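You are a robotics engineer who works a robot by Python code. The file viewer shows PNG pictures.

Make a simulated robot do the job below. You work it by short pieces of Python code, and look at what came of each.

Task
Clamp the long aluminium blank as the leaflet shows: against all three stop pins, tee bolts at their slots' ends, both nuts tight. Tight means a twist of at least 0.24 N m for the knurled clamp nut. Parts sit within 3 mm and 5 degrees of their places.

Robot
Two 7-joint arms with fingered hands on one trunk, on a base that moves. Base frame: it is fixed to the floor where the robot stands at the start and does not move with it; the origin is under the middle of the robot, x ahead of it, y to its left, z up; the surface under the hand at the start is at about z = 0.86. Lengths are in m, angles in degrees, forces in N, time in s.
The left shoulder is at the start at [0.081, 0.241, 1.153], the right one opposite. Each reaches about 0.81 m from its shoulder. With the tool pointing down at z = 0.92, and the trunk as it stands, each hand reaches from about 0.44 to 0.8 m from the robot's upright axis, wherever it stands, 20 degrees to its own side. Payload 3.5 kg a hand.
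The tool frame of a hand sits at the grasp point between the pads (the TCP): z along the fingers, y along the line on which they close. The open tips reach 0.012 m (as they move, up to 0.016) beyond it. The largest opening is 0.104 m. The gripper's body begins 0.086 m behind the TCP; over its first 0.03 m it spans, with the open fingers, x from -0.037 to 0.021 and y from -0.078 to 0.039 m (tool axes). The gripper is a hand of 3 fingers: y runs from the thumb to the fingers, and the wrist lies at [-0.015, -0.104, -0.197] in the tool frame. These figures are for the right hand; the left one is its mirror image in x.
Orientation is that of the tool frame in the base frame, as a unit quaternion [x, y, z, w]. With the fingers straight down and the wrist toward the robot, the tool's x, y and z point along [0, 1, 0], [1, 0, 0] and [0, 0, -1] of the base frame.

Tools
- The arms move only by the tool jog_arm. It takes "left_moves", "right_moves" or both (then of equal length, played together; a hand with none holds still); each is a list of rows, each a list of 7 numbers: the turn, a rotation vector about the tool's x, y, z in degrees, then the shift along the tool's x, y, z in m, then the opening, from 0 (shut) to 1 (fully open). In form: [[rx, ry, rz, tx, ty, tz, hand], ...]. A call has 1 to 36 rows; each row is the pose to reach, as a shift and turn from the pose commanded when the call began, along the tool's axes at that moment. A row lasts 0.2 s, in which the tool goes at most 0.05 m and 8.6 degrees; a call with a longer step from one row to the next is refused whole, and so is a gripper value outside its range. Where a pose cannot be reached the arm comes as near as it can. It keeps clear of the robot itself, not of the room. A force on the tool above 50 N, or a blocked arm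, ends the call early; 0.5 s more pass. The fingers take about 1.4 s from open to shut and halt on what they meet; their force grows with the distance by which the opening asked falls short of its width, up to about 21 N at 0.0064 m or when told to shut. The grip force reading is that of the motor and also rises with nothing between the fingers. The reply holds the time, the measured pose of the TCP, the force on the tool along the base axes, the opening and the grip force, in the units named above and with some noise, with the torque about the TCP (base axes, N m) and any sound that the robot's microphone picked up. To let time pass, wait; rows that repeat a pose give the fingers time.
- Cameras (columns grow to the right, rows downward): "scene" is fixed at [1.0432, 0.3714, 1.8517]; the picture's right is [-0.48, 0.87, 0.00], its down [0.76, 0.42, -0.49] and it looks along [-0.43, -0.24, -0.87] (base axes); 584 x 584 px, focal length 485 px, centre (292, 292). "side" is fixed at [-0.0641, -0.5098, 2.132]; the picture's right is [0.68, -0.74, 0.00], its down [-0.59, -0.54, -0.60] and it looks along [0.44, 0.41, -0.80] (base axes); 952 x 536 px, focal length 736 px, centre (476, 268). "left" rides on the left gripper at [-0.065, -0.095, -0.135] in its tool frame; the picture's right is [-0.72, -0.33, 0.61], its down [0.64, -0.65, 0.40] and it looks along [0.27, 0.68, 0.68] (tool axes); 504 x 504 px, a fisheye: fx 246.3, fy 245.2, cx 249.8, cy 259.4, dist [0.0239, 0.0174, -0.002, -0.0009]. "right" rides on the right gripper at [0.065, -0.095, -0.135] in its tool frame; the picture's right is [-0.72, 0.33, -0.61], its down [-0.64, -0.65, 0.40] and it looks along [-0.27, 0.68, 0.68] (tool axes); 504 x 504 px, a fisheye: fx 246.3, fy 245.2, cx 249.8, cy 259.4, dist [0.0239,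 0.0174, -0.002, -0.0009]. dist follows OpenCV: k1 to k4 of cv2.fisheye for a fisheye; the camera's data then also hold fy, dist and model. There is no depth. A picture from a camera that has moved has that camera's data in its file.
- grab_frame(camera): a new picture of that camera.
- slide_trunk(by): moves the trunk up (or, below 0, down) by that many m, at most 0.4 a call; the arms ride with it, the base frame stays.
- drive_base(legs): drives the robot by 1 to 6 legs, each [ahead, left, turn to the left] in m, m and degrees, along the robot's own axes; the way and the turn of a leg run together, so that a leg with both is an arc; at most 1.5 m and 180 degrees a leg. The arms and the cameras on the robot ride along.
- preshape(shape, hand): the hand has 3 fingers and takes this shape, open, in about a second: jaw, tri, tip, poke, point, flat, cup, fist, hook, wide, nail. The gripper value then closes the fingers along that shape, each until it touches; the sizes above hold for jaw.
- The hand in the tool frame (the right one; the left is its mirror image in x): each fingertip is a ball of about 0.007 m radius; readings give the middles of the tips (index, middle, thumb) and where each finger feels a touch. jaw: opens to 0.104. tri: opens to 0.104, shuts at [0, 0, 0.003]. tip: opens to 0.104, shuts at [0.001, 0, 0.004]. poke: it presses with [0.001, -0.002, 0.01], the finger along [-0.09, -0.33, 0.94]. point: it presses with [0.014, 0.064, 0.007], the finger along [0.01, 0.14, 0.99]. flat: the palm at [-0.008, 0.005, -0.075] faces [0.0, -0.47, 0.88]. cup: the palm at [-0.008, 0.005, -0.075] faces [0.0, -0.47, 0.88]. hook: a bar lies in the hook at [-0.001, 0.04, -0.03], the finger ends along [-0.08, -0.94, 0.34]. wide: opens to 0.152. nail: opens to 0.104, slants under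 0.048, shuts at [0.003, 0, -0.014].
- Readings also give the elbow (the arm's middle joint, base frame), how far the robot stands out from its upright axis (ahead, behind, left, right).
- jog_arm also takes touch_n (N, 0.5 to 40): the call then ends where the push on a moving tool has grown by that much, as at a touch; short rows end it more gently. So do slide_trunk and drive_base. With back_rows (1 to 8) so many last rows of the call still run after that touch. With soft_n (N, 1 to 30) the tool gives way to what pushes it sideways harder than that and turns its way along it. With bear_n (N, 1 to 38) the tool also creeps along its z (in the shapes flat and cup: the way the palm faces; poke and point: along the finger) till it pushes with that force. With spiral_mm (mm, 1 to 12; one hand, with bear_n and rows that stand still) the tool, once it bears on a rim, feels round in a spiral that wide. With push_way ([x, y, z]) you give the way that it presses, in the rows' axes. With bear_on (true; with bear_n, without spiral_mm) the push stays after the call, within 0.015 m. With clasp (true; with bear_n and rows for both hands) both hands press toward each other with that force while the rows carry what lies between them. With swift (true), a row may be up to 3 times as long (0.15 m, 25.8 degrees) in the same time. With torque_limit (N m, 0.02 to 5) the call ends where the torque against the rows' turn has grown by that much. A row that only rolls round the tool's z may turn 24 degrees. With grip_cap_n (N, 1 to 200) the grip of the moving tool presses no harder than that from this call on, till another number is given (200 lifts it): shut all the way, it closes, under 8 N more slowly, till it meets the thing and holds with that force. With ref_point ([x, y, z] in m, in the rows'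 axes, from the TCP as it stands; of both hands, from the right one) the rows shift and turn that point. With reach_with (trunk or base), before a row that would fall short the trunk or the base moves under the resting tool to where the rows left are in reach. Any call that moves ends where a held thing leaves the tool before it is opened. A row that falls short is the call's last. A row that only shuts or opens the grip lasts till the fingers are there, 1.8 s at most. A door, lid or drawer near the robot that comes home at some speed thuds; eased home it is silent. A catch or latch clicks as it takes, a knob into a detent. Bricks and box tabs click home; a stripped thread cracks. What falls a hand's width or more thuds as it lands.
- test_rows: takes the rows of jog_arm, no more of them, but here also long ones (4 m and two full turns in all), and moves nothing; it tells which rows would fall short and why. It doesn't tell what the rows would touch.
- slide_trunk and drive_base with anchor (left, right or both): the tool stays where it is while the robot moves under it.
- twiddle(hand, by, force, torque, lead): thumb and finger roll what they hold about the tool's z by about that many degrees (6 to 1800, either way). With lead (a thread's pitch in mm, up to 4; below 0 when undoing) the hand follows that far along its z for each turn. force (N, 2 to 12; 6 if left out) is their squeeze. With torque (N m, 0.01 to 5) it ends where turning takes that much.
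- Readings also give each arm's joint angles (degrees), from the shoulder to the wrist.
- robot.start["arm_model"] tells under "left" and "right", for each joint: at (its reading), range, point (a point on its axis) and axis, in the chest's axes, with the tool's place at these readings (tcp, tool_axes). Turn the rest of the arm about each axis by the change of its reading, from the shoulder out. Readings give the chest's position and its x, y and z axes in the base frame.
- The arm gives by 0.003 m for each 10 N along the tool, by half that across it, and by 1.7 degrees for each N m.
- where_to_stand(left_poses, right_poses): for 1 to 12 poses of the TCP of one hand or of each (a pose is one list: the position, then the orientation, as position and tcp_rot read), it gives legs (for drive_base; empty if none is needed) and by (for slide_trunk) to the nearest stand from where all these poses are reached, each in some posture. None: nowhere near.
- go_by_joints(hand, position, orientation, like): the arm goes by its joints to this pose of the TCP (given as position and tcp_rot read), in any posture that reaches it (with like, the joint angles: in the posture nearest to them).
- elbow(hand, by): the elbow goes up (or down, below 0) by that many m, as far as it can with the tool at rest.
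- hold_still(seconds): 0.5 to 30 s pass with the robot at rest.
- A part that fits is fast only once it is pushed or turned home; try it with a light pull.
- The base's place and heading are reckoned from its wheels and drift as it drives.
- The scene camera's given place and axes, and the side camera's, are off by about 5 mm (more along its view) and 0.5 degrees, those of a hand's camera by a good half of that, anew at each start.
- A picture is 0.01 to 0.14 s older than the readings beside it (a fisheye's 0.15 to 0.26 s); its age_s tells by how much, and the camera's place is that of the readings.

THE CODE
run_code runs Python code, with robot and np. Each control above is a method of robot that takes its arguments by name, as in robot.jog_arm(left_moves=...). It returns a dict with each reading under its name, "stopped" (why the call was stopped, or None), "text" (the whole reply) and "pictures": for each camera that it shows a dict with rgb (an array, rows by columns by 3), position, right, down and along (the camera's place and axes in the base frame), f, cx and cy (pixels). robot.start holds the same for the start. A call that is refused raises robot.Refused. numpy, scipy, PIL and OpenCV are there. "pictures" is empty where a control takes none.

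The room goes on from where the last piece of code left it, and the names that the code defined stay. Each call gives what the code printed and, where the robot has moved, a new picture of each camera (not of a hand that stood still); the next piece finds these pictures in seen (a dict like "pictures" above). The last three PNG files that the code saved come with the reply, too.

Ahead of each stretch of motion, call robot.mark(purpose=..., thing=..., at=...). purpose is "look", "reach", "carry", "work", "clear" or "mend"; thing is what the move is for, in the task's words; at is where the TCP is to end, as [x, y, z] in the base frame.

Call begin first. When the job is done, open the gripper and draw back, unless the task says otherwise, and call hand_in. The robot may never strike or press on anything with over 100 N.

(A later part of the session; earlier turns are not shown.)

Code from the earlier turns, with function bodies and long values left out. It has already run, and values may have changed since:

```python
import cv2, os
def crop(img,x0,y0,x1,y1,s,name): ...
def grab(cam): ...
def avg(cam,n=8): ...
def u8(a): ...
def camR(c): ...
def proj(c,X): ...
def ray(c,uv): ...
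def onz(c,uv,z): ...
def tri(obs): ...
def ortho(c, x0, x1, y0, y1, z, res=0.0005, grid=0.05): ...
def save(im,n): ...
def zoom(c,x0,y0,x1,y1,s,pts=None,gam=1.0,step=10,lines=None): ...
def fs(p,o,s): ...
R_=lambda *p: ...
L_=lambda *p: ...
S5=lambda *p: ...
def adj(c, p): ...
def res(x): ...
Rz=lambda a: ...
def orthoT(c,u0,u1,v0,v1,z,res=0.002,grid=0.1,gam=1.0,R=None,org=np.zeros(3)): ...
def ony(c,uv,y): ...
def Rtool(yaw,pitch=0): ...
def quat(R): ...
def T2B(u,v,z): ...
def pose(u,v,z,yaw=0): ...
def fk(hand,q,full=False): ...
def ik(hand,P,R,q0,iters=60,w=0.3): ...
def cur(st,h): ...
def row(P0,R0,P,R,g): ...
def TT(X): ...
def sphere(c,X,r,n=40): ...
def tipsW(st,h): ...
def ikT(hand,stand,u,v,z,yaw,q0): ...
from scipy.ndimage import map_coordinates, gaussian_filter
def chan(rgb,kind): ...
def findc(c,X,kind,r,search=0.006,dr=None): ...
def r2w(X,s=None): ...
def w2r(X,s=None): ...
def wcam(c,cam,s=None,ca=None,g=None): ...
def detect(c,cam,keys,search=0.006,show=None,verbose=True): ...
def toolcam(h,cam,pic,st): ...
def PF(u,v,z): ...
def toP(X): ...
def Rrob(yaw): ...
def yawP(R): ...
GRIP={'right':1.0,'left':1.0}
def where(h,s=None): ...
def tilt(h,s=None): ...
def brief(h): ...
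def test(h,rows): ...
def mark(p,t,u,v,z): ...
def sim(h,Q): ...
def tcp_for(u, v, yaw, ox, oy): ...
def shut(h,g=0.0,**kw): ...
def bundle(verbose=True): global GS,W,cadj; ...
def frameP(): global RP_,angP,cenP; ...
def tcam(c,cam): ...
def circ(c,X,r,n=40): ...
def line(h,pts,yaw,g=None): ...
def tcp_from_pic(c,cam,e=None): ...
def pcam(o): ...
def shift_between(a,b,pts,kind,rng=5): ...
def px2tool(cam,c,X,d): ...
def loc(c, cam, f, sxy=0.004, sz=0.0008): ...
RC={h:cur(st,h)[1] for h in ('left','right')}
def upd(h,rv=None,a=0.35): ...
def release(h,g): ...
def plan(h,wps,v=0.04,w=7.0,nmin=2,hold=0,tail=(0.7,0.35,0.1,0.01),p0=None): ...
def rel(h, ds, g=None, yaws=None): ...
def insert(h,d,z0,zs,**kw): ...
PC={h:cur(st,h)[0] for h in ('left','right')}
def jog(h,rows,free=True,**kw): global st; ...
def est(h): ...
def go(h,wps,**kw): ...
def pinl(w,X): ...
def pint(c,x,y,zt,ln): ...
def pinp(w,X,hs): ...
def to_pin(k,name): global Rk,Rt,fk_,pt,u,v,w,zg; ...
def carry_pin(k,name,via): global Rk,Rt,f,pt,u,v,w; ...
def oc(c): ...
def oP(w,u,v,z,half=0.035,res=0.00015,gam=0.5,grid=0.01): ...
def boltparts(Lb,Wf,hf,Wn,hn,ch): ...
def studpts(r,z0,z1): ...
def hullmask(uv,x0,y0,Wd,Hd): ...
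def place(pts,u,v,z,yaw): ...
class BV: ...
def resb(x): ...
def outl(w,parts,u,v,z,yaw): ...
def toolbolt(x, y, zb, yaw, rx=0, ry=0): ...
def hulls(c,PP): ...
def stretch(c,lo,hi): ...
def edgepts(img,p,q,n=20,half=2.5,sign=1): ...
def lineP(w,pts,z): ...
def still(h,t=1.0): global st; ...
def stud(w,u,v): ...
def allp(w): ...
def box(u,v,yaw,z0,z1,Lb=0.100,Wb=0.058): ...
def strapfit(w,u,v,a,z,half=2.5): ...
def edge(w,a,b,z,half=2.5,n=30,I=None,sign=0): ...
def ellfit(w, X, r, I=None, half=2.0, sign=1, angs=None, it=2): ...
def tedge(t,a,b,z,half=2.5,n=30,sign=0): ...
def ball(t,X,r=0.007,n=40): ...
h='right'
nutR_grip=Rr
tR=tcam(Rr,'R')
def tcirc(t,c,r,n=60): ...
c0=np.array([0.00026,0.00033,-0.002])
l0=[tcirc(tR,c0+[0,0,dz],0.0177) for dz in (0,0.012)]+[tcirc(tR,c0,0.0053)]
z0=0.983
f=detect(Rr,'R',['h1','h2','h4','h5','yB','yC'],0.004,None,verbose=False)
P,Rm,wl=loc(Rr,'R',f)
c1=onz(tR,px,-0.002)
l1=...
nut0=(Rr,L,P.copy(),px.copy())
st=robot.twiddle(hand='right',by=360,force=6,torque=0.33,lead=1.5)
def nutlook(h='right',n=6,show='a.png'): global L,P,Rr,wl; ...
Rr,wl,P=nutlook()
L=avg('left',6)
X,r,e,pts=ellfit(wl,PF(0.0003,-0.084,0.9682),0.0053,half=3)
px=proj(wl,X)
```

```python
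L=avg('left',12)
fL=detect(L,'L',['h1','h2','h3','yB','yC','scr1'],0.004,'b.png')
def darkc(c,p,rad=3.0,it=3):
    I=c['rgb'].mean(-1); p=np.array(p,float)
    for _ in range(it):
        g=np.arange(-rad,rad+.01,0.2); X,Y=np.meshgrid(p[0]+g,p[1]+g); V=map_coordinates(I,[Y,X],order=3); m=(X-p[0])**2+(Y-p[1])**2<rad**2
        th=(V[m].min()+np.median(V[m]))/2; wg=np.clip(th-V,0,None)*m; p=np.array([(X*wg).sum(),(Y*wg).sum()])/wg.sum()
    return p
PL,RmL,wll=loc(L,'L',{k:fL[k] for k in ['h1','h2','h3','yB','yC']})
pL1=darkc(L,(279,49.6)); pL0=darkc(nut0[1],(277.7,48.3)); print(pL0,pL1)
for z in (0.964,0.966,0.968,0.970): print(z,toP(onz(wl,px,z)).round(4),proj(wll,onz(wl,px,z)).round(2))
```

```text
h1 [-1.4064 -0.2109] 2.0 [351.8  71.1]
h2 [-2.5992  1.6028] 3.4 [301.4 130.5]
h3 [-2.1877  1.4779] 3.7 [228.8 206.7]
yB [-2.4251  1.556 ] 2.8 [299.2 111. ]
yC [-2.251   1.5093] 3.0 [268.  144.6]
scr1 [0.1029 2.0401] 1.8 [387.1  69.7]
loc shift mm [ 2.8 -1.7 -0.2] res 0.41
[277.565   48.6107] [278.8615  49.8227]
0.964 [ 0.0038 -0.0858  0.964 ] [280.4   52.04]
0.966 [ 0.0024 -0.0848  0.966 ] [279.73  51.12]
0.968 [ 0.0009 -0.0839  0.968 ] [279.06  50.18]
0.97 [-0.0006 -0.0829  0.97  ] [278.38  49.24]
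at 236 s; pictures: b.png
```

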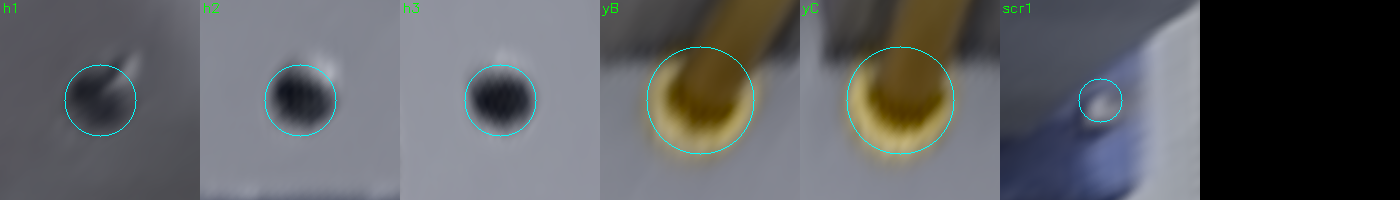

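```python
st=robot.twiddle(hand='right',by=1080,force=6,torque=0.33,lead=1.5)
PC[h],RC[h]=cur(st,h); brief(h); print(st['right_fingertips'])
Rr,wl,P=nutlook(); L=avg('left',8)
X,r,e,pts=ellfit(wl,PF(0.0003,-0.084,0.9638),0.0053,half=3); px=proj(wl,X); print('hole',toP(X)*1000,r*1000,e,px)
pL2=darkc(L,proj(wll,X)); Xt,rs=tri([(wl,px),(wll,pL2)]); print(pL2,toP(Xt)*1000,rs)
save(np.hstack([zoom(Rr,180,255,280,355,10,gam=0.7,lines=[circ(wl,X,r)]),zoom(L,245,15,345,115,10,gam=0.7)]),'a.png')
```

```text
t 304.9 right at [  1.7 -71.7 963.3] yaw -39.6 tilt [0.15 0.38] F [ 1.4 -0.7 -0.3] M [-0.01, 0.0, -0.01] w 0.0432 gf 0.1 stop None q [93.3, 7.0, -74.0, 57.2, 39.1, -95.6, 83.1] elb [-0.294 -0.204  1.122]
   > left_mean force: [-0.14, 0.12, -0.04]
   > right_mean force: [3.05, 0.57, -0.17]
   > right_touch: [[-0.0037, 0.0237, 0.0035], -, -]
   > fingers rolled: 933.0
   > strokes: 22
[[-0.0002, 0.0297, 0.0036], [-0.0087, -0.0036, -0.0477], [-0.0003, -0.0292, 0.003]]
loc shift mm [-0.3 -0.6 -0.3] res 0.29
TCP [  0.3825 -71.7917 962.8065] yaw -39.58
hole [  0.9863 -85.0747 963.8   ] 5.433345769244038 0.313205988315085 [257.9971 301.5148]
[279.089   52.6551] [  0.596  -82.1004 965.8597] [array([-1.11, -0.12]), array([ 0.19, -0.57])]
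at 305 s; pictures: scene, right, side, a.png
```

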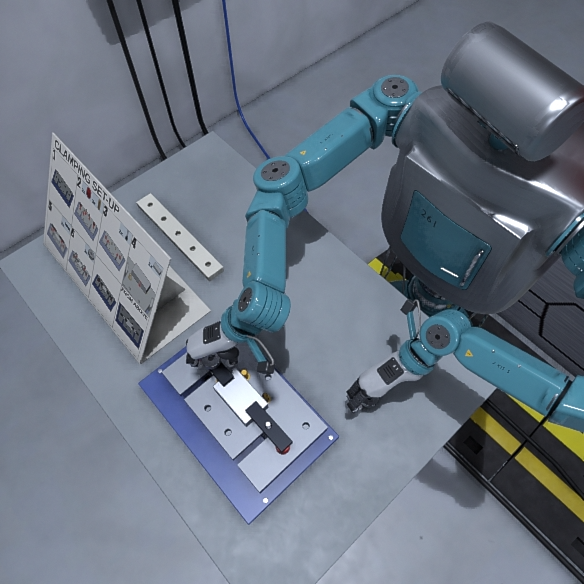

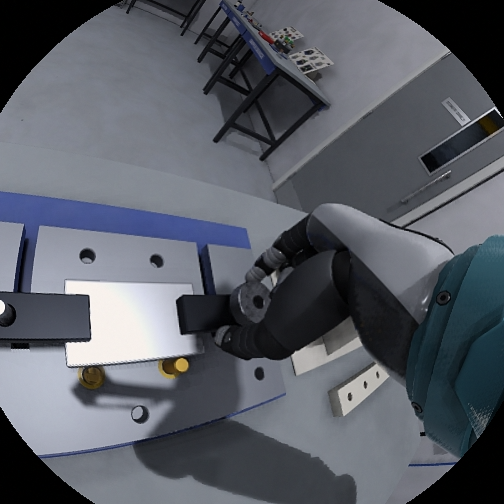

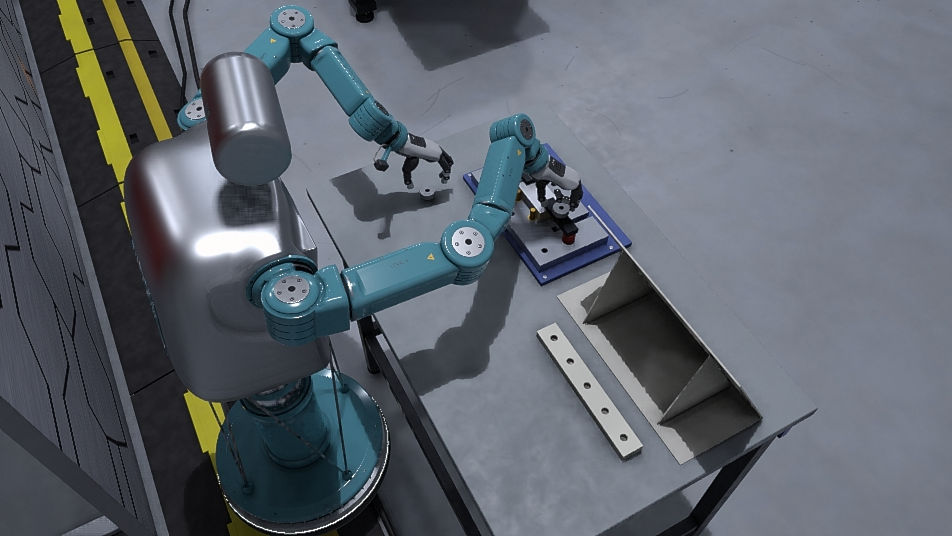

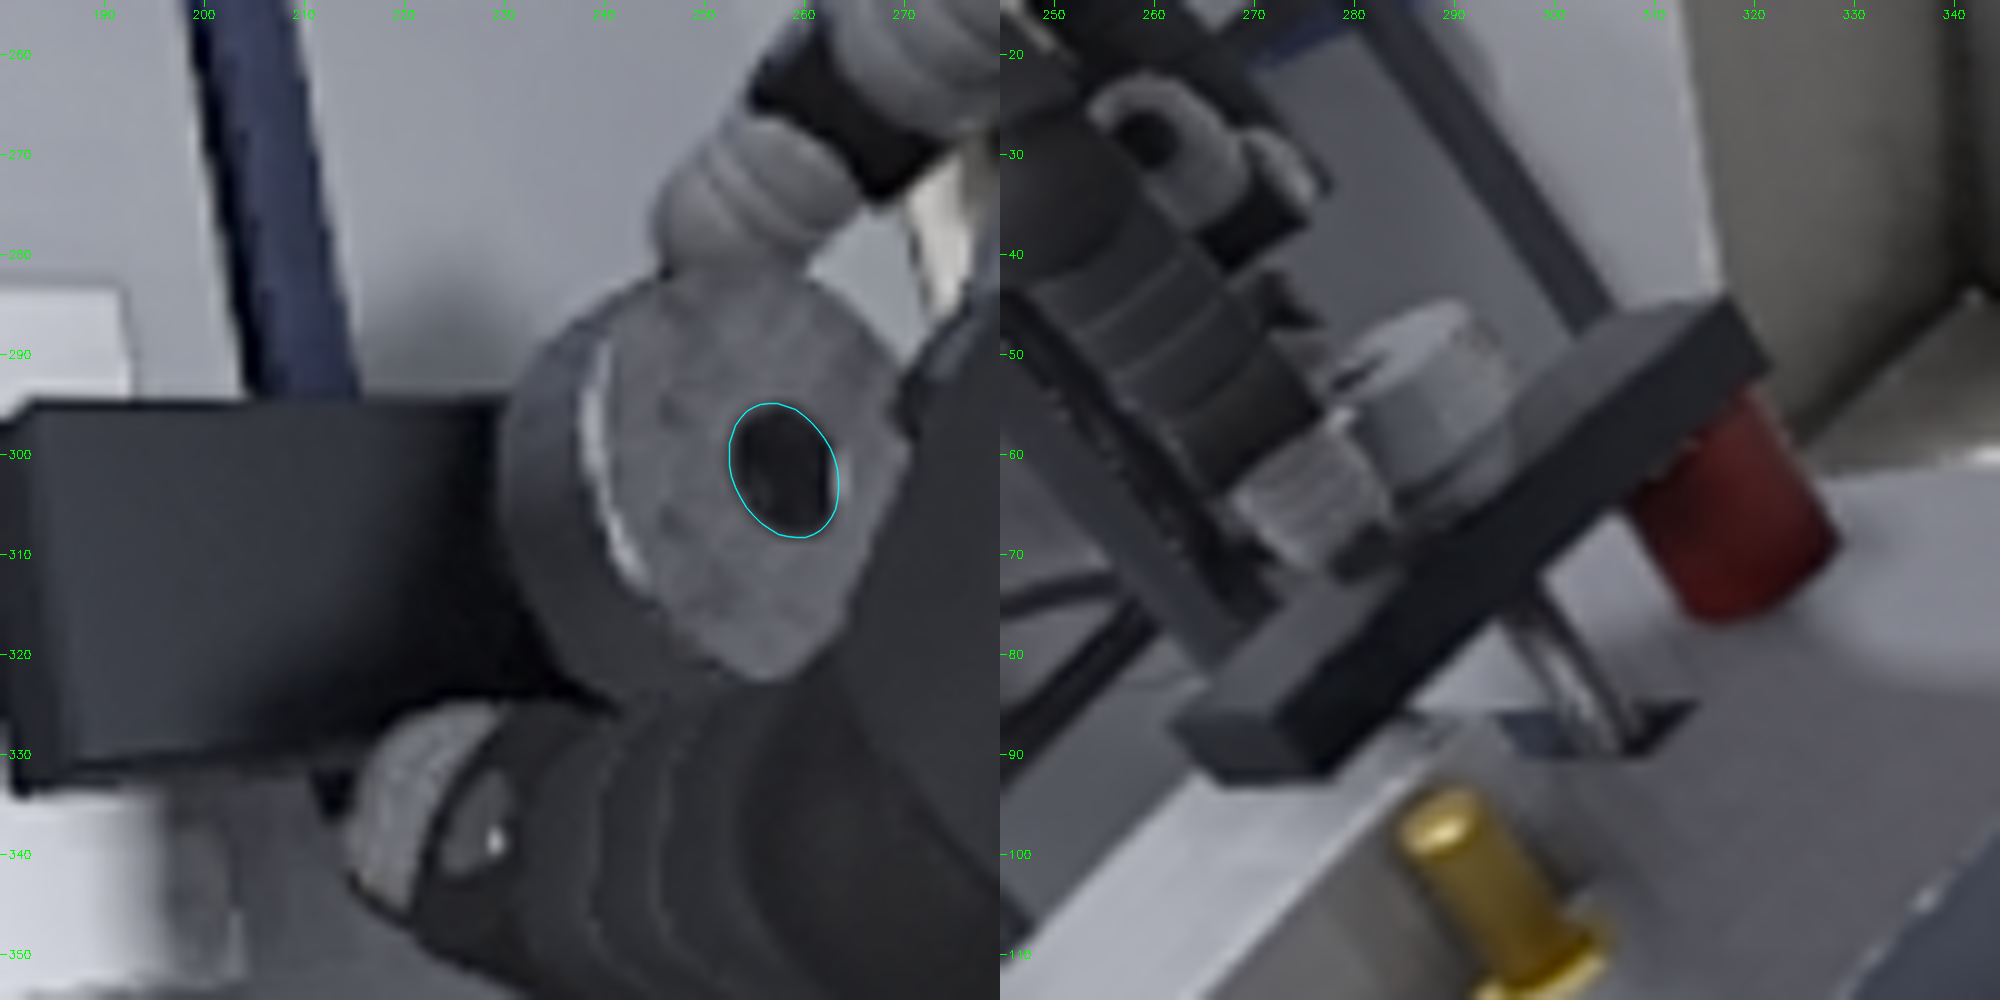

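```python
print(st['text']); print([k for k in st if k not in robot.start])
S=avg('scene',12); D=avg('side',12)
save(zoom(Rr,0,180,330,460,5,gam=0.7),'a.png')
save(np.hstack([oP(wcam(S,'S'),0,-0.07,0.942,half=0.08,res=0.00018,gam=0.6),oP(wcam(D,'D'),0,-0.07,0.942,half=0.08,res=0.00018,gam=0.6)]),'b.png')
save(oP(wl,0,-0.02,0.942,half=0.09,res=0.00014,gam=0.6),'c.png')
```

```text
clock: 304.9
left_position: [0.7099, 0.36, 0.916]
left_tcp_rot: [0.869, 0.494, 0.001, 0.003]
left_contact_force: [-0.3, 0.0, 1.0]
left_mean force: [-0.14, 0.12, -0.04]
left_moment: [0.0, 0.01, 0.04]
left_grip_width: 0.0618
left_grip_force: 0.1
left_shape: jaw
left_fingertips: [[-0.0062, 0.0382, 0.0034], [0.0111, 0.0383, 0.0039], [-0.0003, -0.0387, 0.0025]]
left_joint angles: [105.9, 42.5, -105.1, 126.4, 49.2, -69.9, 82.4]
left_elbow: [0.6591, 0.7006, 1.1693]
right_position: [0.8204, 0.0716, 0.9633]
right_tcp_rot: [0.963, 0.27, 0.003, -0.002]
right_contact_force: [1.1, -1.1, -0.3]
right_mean force: [3.05, 0.57, -0.17]
right_moment: [-0.01, 0.0, -0.01]
right_grip_width: 0.0432
right_grip_force: 0.1
right_shape: tip
right_fingertips: [[-0.0002, 0.0297, 0.0036], [-0.0087, -0.0036, -0.0477], [-0.0003, -0.0292, 0.003]]
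right_touch: [[-0.0037, 0.0237, 0.0035], -, -]
right_joint angles: [93.3, 7.0, -74.0, 57.2, 39.1, -95.6, 83.1]
right_elbow: [0.4981, 0.043, 1.1221]
trunk travel left (down, up): [-0.249, 0.506]
robot x, y, heading: [0.2162, 0.4006, -19.0]
stands out: [0.726, 0.24, 0.491, 0.324]
chest position: [0.2746, 0.3827, 1.1549]
chest axes: [[0.9317, -0.3197, -0.1725], [0.3246, 0.9459, 0.0001], [0.1631, -0.0561, 0.985]]
fingers rolled: 933.0
strokes: 22
['left_mean force', 'right_mean force', 'right_touch', 'fingers rolled', 'strokes']
at 305 s; pictures: a.png, b.png, c.png
```

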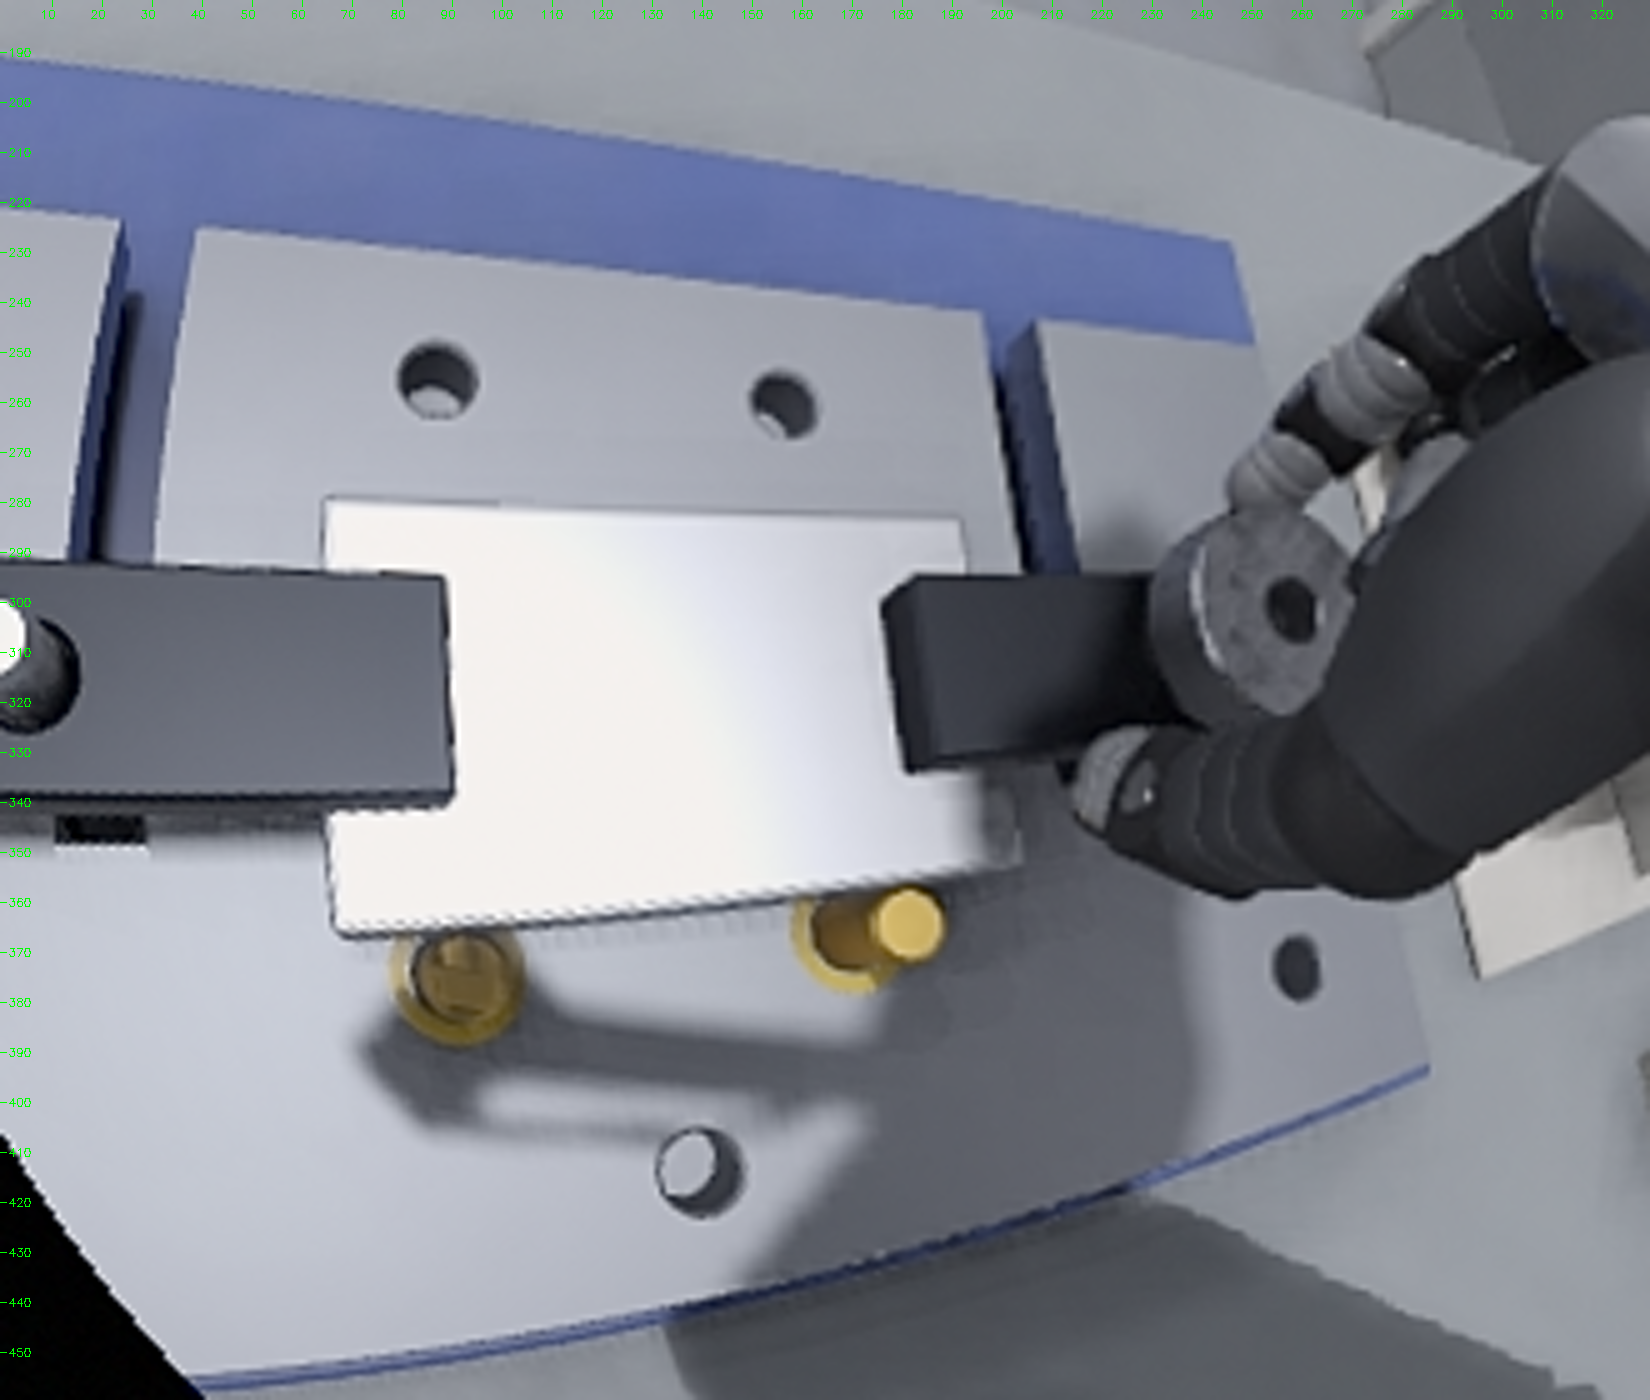

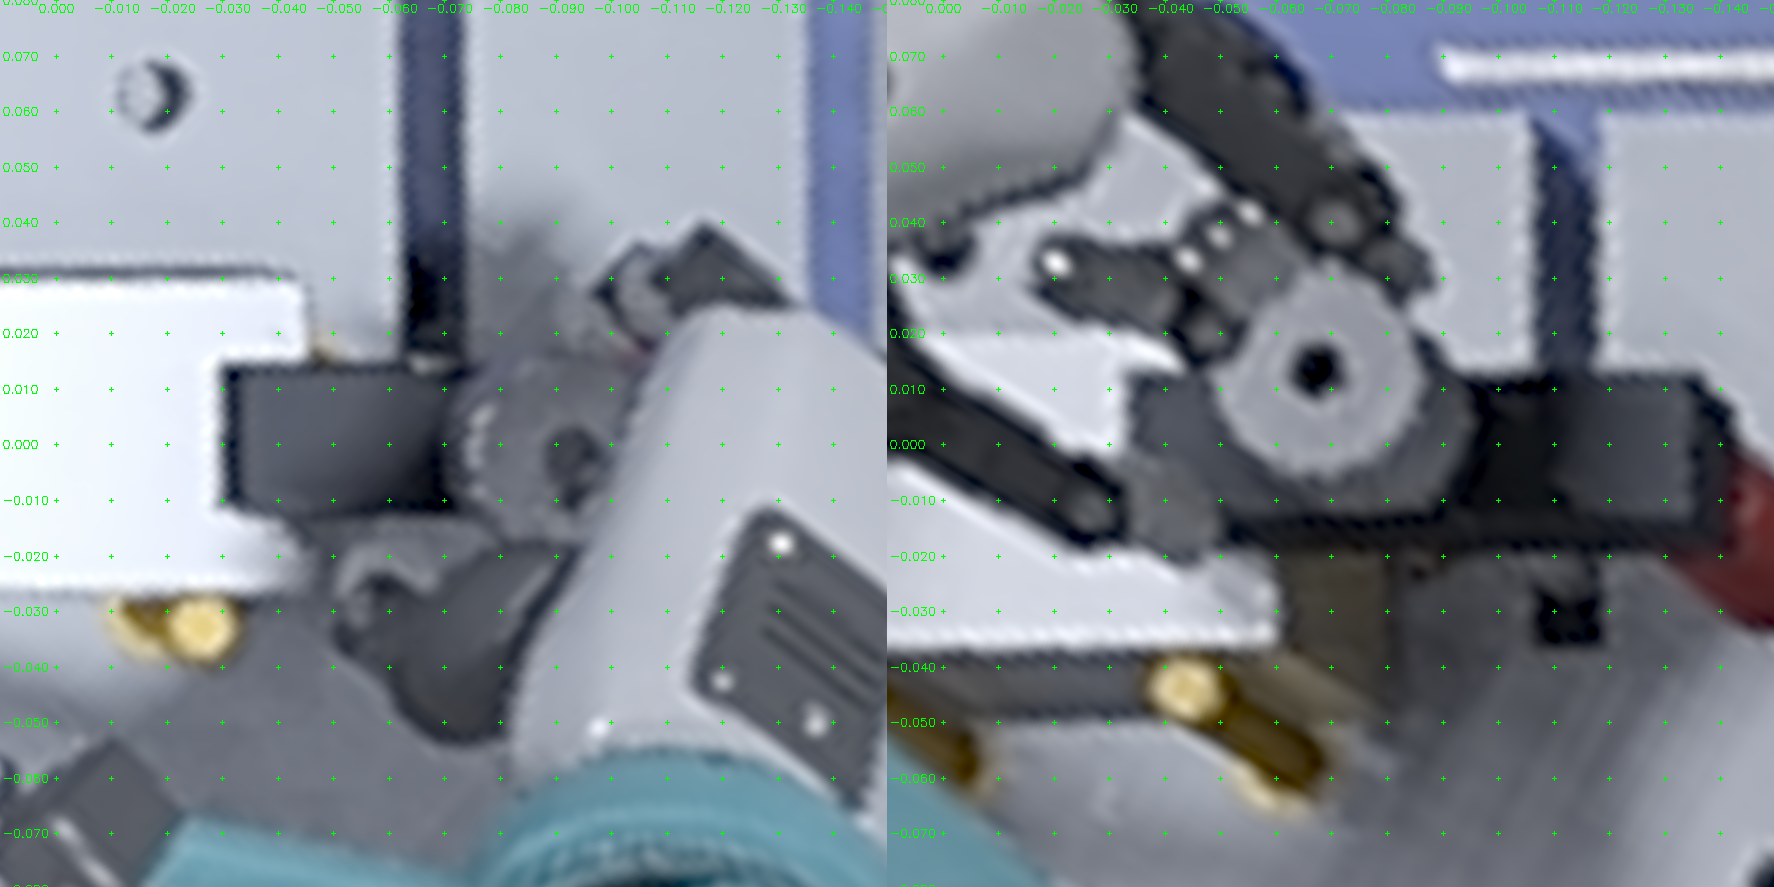

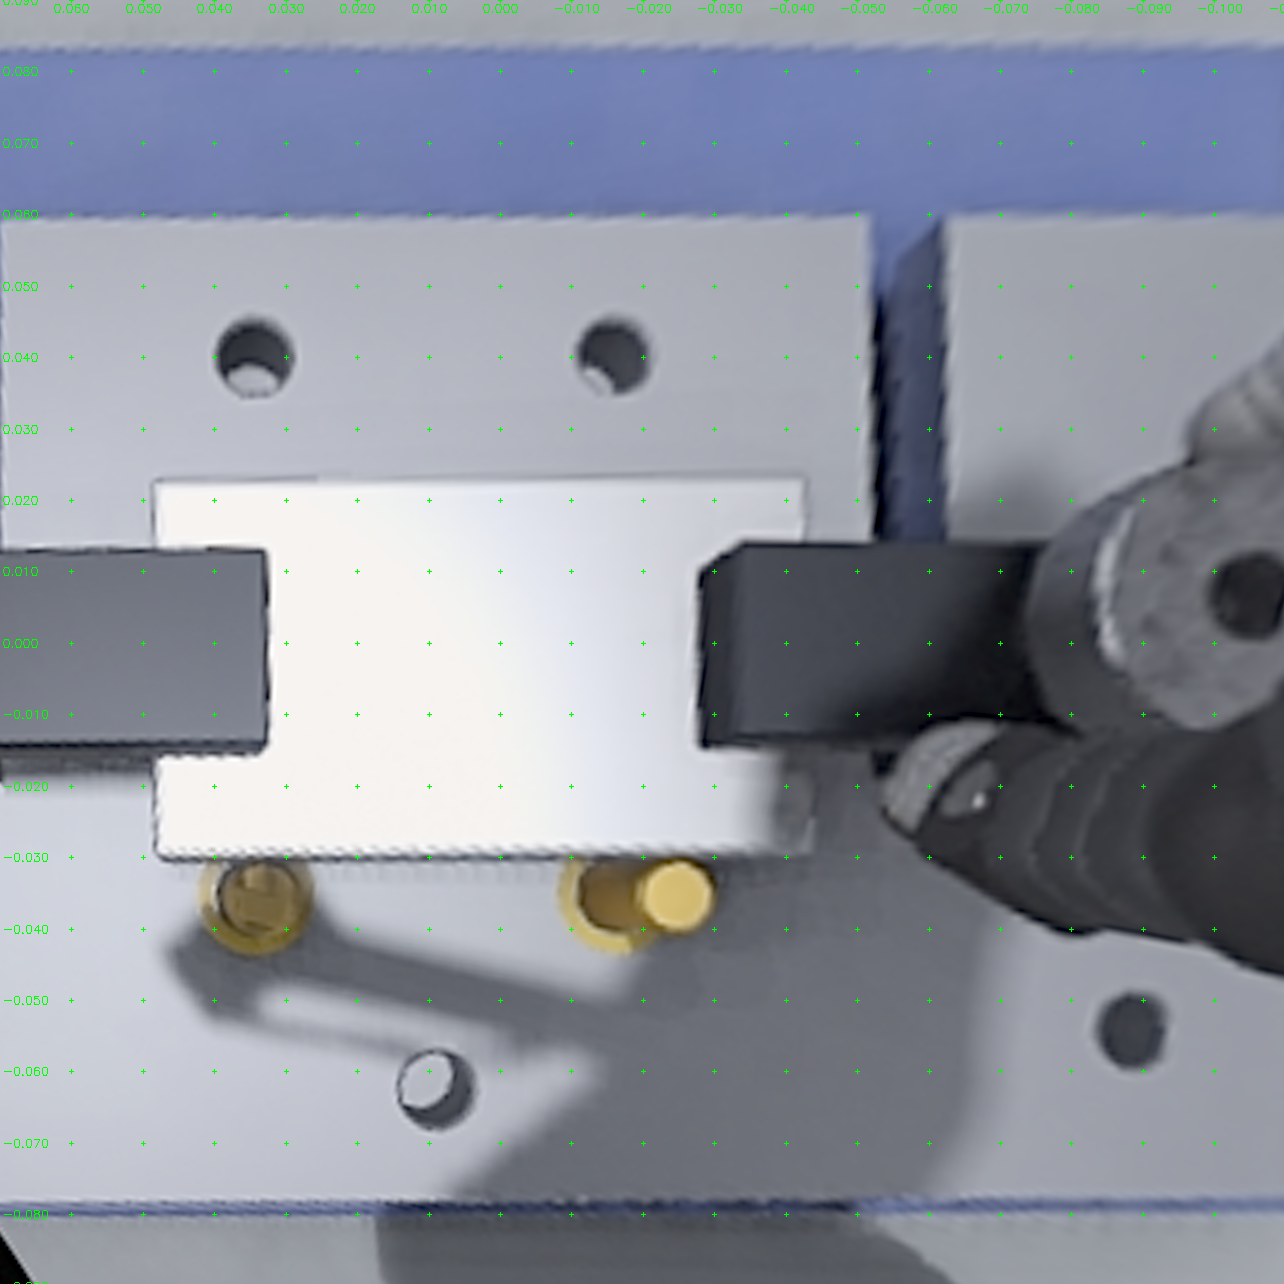

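```python
nutA=(Rr,wl)
GRIP[h]=0.43
mark('work','knurled clamp nut (right)',0,-0.084,0.9628)
wps=[(0.0005,-0.079,0.963,-31,0.5),(0.0,-0.0831,0.963,-18,0.5),(0.0,-0.0831,0.963,4,0.44)]
go(h,wps,v=0.006,w=7.5,tail=(0.7,0.4,0.15,0.01),hold=2)
Rr,wl,P=nutlook(); tR=tcam(Rr,'R')
X,r,e,pts=ellfit(wl,PF(0.0003,-0.084,0.965),0.0053,half=3); px=proj(wl,X); print('hole',toP(X)*1000,r*1000,e,px,'tool',onz(tR,px,P[2]-0.965)*1000)
X3,rs=tri([(wl,px),(nutA[1],np.array([257.997,301.515]))]); print('tri',toP(X3)*1000,rs)
print(st['right_fingertips'])
def top(w,z=0.965,v=-0.084,u=0.0003): return stretch(oP(w,u,v,z,half=0.022,res=0.00007,gam=1,grid=0))
save(np.hstack([zoom(Rr,190,255,290,355,6.27,gam=0.7,lines=[circ(wl,X,r)])[:627],top(wl),top(nutA[1])]),'a.png')
```

```text
12 rows: every row is in reach
t 307.4 right at [ -1.5 -80.4 963.6] yaw 3.8 tilt [-0.1   0.06] F [-0.8  0.1 -0.4] M [-0.01, 0.02, -0.01] w 0.0467 gf 0.0 stop None q [90.3, 23.0, -71.2, 73.2, 51.5, -74.6, 44.7] elb [-0.307 -0.285  1.112]
   > left_mean force: [0.06, -0.22, 0.15]
   > right_mean force: [0.19, 0.11, 0.08]
   > right joints allow a turn about the tool's z of: [70.0, -70.0]
   est [ -0.5 -82.3 963.2] 3.9
loc shift mm [ 0.2 -0.4 -1.4] res 0.59
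TCP [ -1.4172 -82.8095 963.159 ] yaw 3.8
hole [  0.5407 -83.6011 965.    ] 5.2659752364805685 0.203895419540438 [247.1332 301.4547] tool [-0.9187  1.9017 -1.841 ]
tri [  0.5276 -83.6291 965.1977] [array([ 0.18, -0.04]), array([-0.13,  0.13])]
[[-0.0005, 0.0298, 0.004], [-0.0087, -0.0036, -0.0477], [-0.0006, -0.0311, 0.0031]]
Traceback (most recent call last):
  File "code112", line 12, in <module>
    save(np.hstack([zoom(Rr,190,255,290,355,6.27,gam=0.7,lines=[circ(wl,X,r)])[:627],top(wl),top(nutA[1])]),'a.png')
                                                                                     ~~~^^^^
  File "code112", line 11, in top
    def top(w,z=0.965,v=-0.084,u=0.0003): return stretch(oP(w,u,v,z,half=0.022,res=0.00007,gam=1,grid=0))
                                                 ~~~~~~~^^^^^^^^^^^^^^^^^^^^^^^^^^^^^^^^^^^^^^^^^^^^^^^^^
TypeError: stretch() missing 2 required positional arguments: 'lo' and 'hi'
at 307 s; pictures: scene, right, side
```

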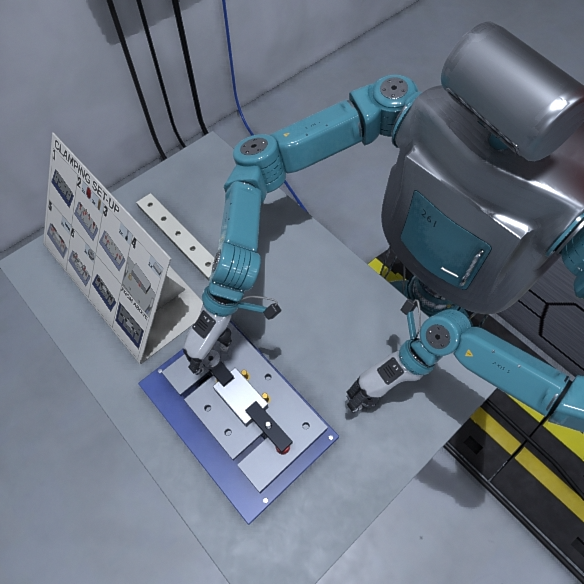

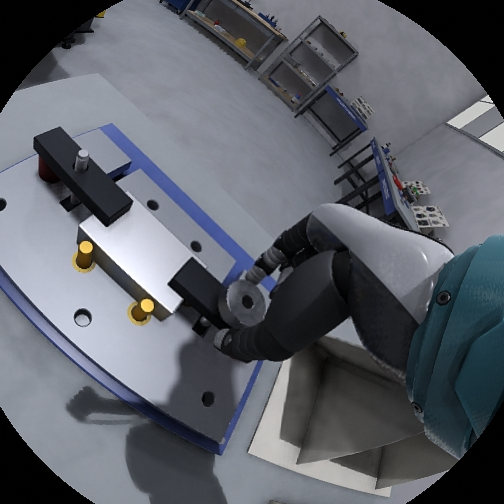

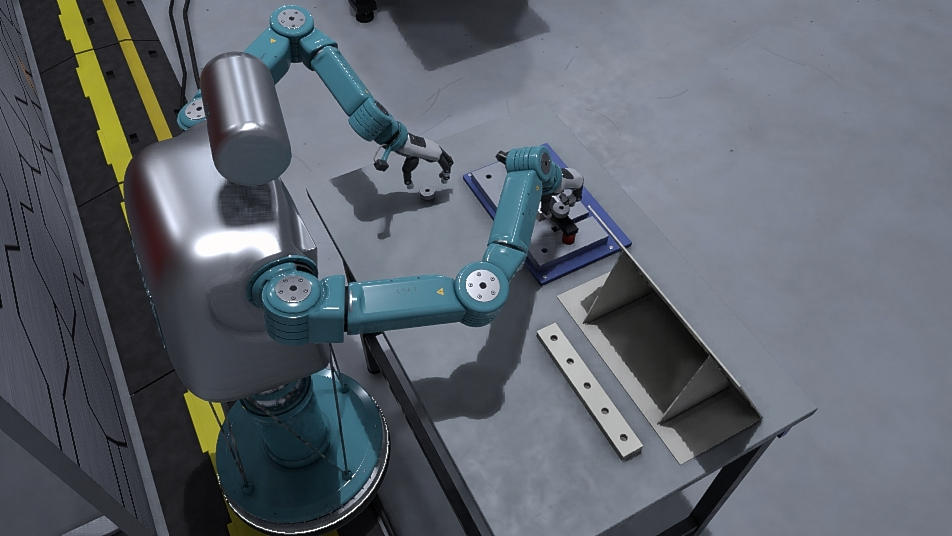

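```python
def top(w,z=0.9652,v=-0.0836,u=0.0005):
    im=oP(w,u,v,z,half=0.022,res=0.00007,gam=1,grid=0).astype(float)[:627,:627].mean(-1)
    n=im.shape[0]; Y,Xx=np.mgrid[:n,:n]; rr=np.hypot(Xx-n/2,Y-n/2)*0.07; m=((rr>6.5)&(rr<16.5)).astype(float)
    bg=cv2.GaussianBlur(im*m,(0,0),45)/(cv2.GaussianBlur(m,(0,0),45)+1e-6)
    o=np.where(m>0,128+(im-bg)*12,im); return np.repeat(np.clip(o,0,255).astype(np.uint8)[...,None],3,2)
Rr,wl,P=nutlook(n=20); nutB=(Rr,wl)
save(np.hstack([top(wl),top(nutA[1]),cv2.resize(zoom(Rr,200,255,300,355,7,gam=0.7),(627,627))]),'a.png')
```

```text
loc shift mm [ 0.2 -0.4 -1.4] res 0.58
TCP [ -1.4113 -82.8092 963.1632] yaw 3.79
at 307 s; pictures: a.png
```

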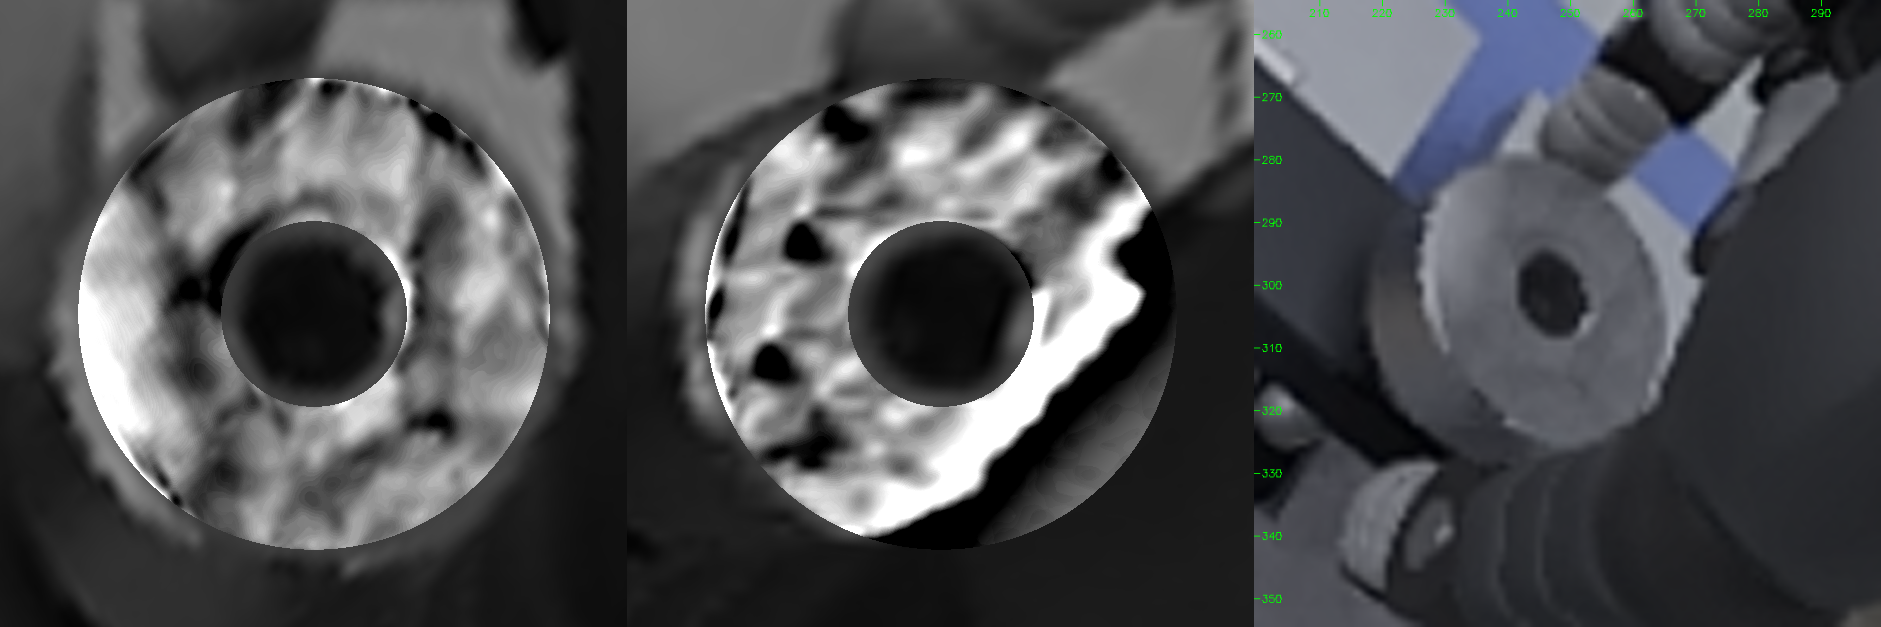

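```python
jog(h,[[0,0,0,-0.0008,0.0019,0.0002,0.38],[0,0,0,-0.0008,0.0019,0.0002,0.0]],grip_cap_n=200)
print(st['right_fingertips'])
M0=np.array(st['right_moment']); y0=yawP(RC[h])
rows=[[0,0,a,0,0,0,0.0] for a in np.r_[1,np.arange(2.5,45,1.5)]]
assert test(h,rows)
st=robot.jog_arm(right_moves=rows,torque_limit=0.33); PC[h],RC[h]=cur(st,h); brief(h); print(st['right_fingertips'])
Rr=avg('right',3)
save(zoom(Rr,170,240,310,370,8,gam=0.7),'a.png')
```

```text
t 309.1 right at [  2.2 -82.6 963.9] yaw 3.8 tilt [-0.1   0.06] F [0.6 2.2 1. ] M [0.01, -0.01, 0.01] w 0.0309 gf 9.7 stop None q [90.2, 22.7, -71.2, 72.4, 51.4, -74.2, 44.3] elb [-0.309 -0.286  1.112]
   > right_touch: [[-0.0014, 0.0181, 0.0043], -, [-0.0014, -0.0175, 0.0033]]
   > right joints allow a turn about the tool's z of: [70.0, -60.0]
   est [  1.7 -82.8 963.3] 3.9
[[-0.0005, 0.0218, 0.004], [-0.0085, -0.004, -0.0527], [0.0, -0.0233, 0.0039]]
30 rows: every row is in reach
t 314.6 right at [  1.8 -82.6 962.4] yaw -17.2 tilt [-0.    0.16] F [ 0.6 -1.5 -0.5] M [-0.02, -0.04, 0.34] w 0.0289 gf 20.7 stop stopped in row 16 (right hand): the torque grew by the amount asked; the commanded pose is now the measured one q [90.9, 17.2, -72.1, 69.5, 42.8, -85.3, 65.1] elb [-0.302 -0.261  1.113]
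   > right_touch: [[0.0006, 0.017, 0.0035], -, [-0.0006, -0.017, 0.0019]]
   > right joints allow a turn about the tool's z of: [50.0, -90.0]
   > stopped in row 16 (right hand): the torque grew by the amount asked; the commanded pose is now the measured one
[[0.0011, 0.0209, 0.0037], [-0.0077, -0.0025, -0.0589], [0.0008, -0.0217, 0.0015]]
at 315 s; pictures: scene, right, side, a.png
```

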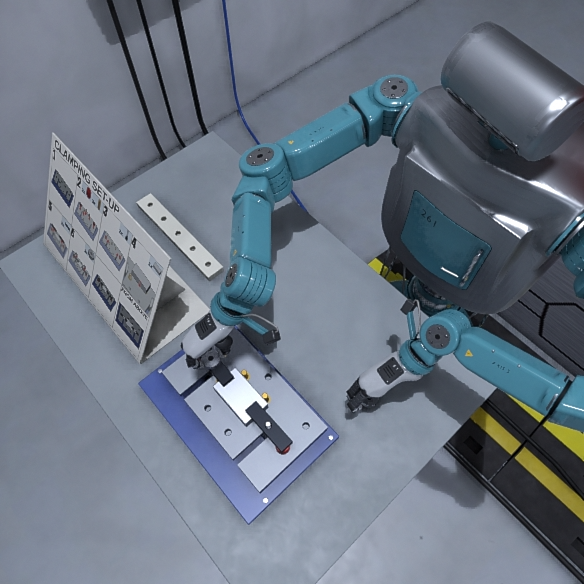

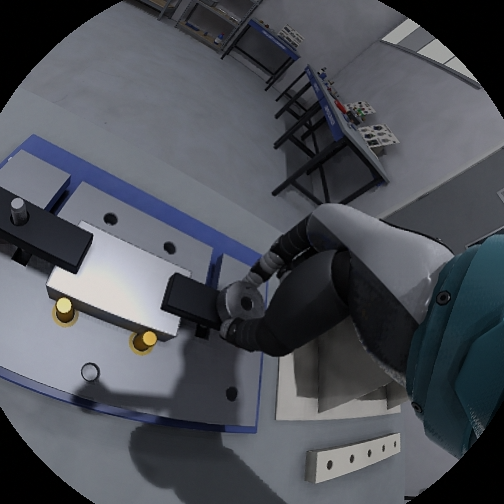

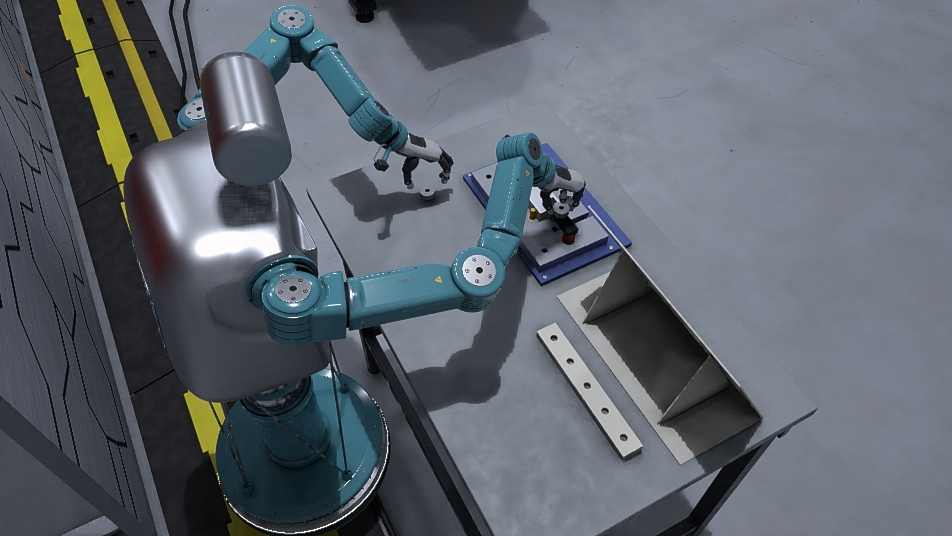

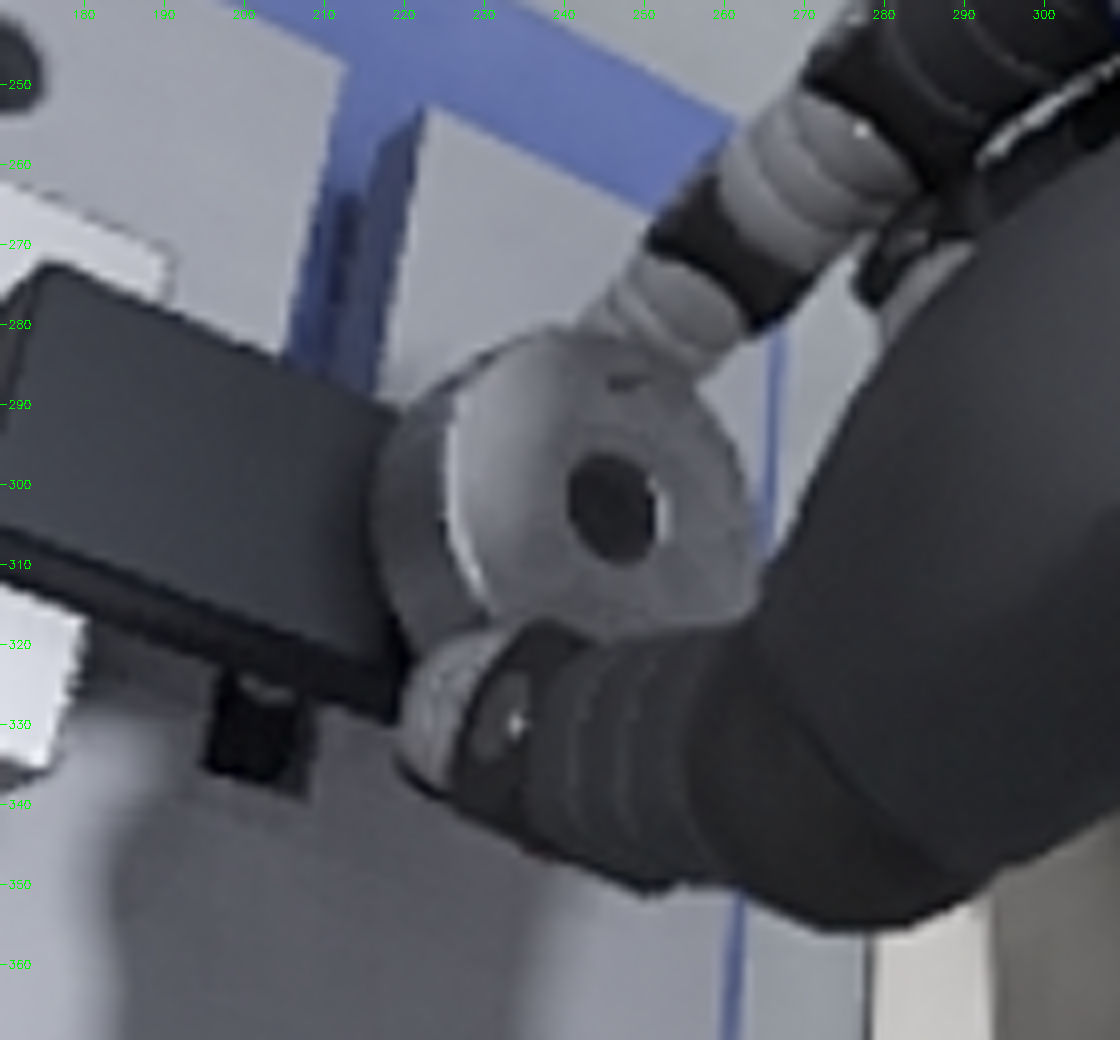

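```python
r=robot.grab_frame(camera='right'); print(list(r.keys()))
if 'right_moment' in r:
    Ms=np.array([robot.grab_frame(camera='right')['right_moment'] for _ in range(10)]); print(Ms.mean(0),Ms.std(0))
Rr,wl,P=nutlook(n=8)
X,r,e,pts=ellfit(wl,PF(0.0005,-0.0836,0.965),0.0053,half=3); px=proj(wl,X); print('hole',toP(X)*1000,r*1000,e,px)
print('strapR far',edge(wl,(0.0138,-0.036),(0.0138,-0.062),0.942,half=2),'near',edge(wl,(-0.0125,-0.036),(-0.0125,-0.064),0.942,half=2))
print('blank near top',edge(wl,(-0.029,-0.045),(-0.029,0.045),0.928,half=2),'near bottom',edge(wl,(-0.029,-0.02),(-0.029,0.02),0.900,half=2))
L=avg('left',10)
save(zoom(L,255,25,335,105,14,gam=0.6),'a.png')
```

```text
['stopped', 'text', 'taken', 'pictures']
loc shift mm [-0.7 -0.7 -1. ] res 0.48
TCP [  1.1055 -83.5792 961.4848] yaw -17.28
hole [  0.1363 -83.1347 965.    ] 5.252231832714348 0.1807669604490649 [246.1076 303.0414]
strapR far (array([ 14.2 , -48.88, 942.  ]), -89.63, 0.23) near (array([-12.37, -49.78, 942.  ]), -90.4, 0.12)
blank near top (array([-28.79,   0.71, 928.  ]), 90.41, 0.09) near bottom (array([-29.36,   0.14, 900.  ]), 90.37, 0.08)
at 315 s; pictures: a.png
```

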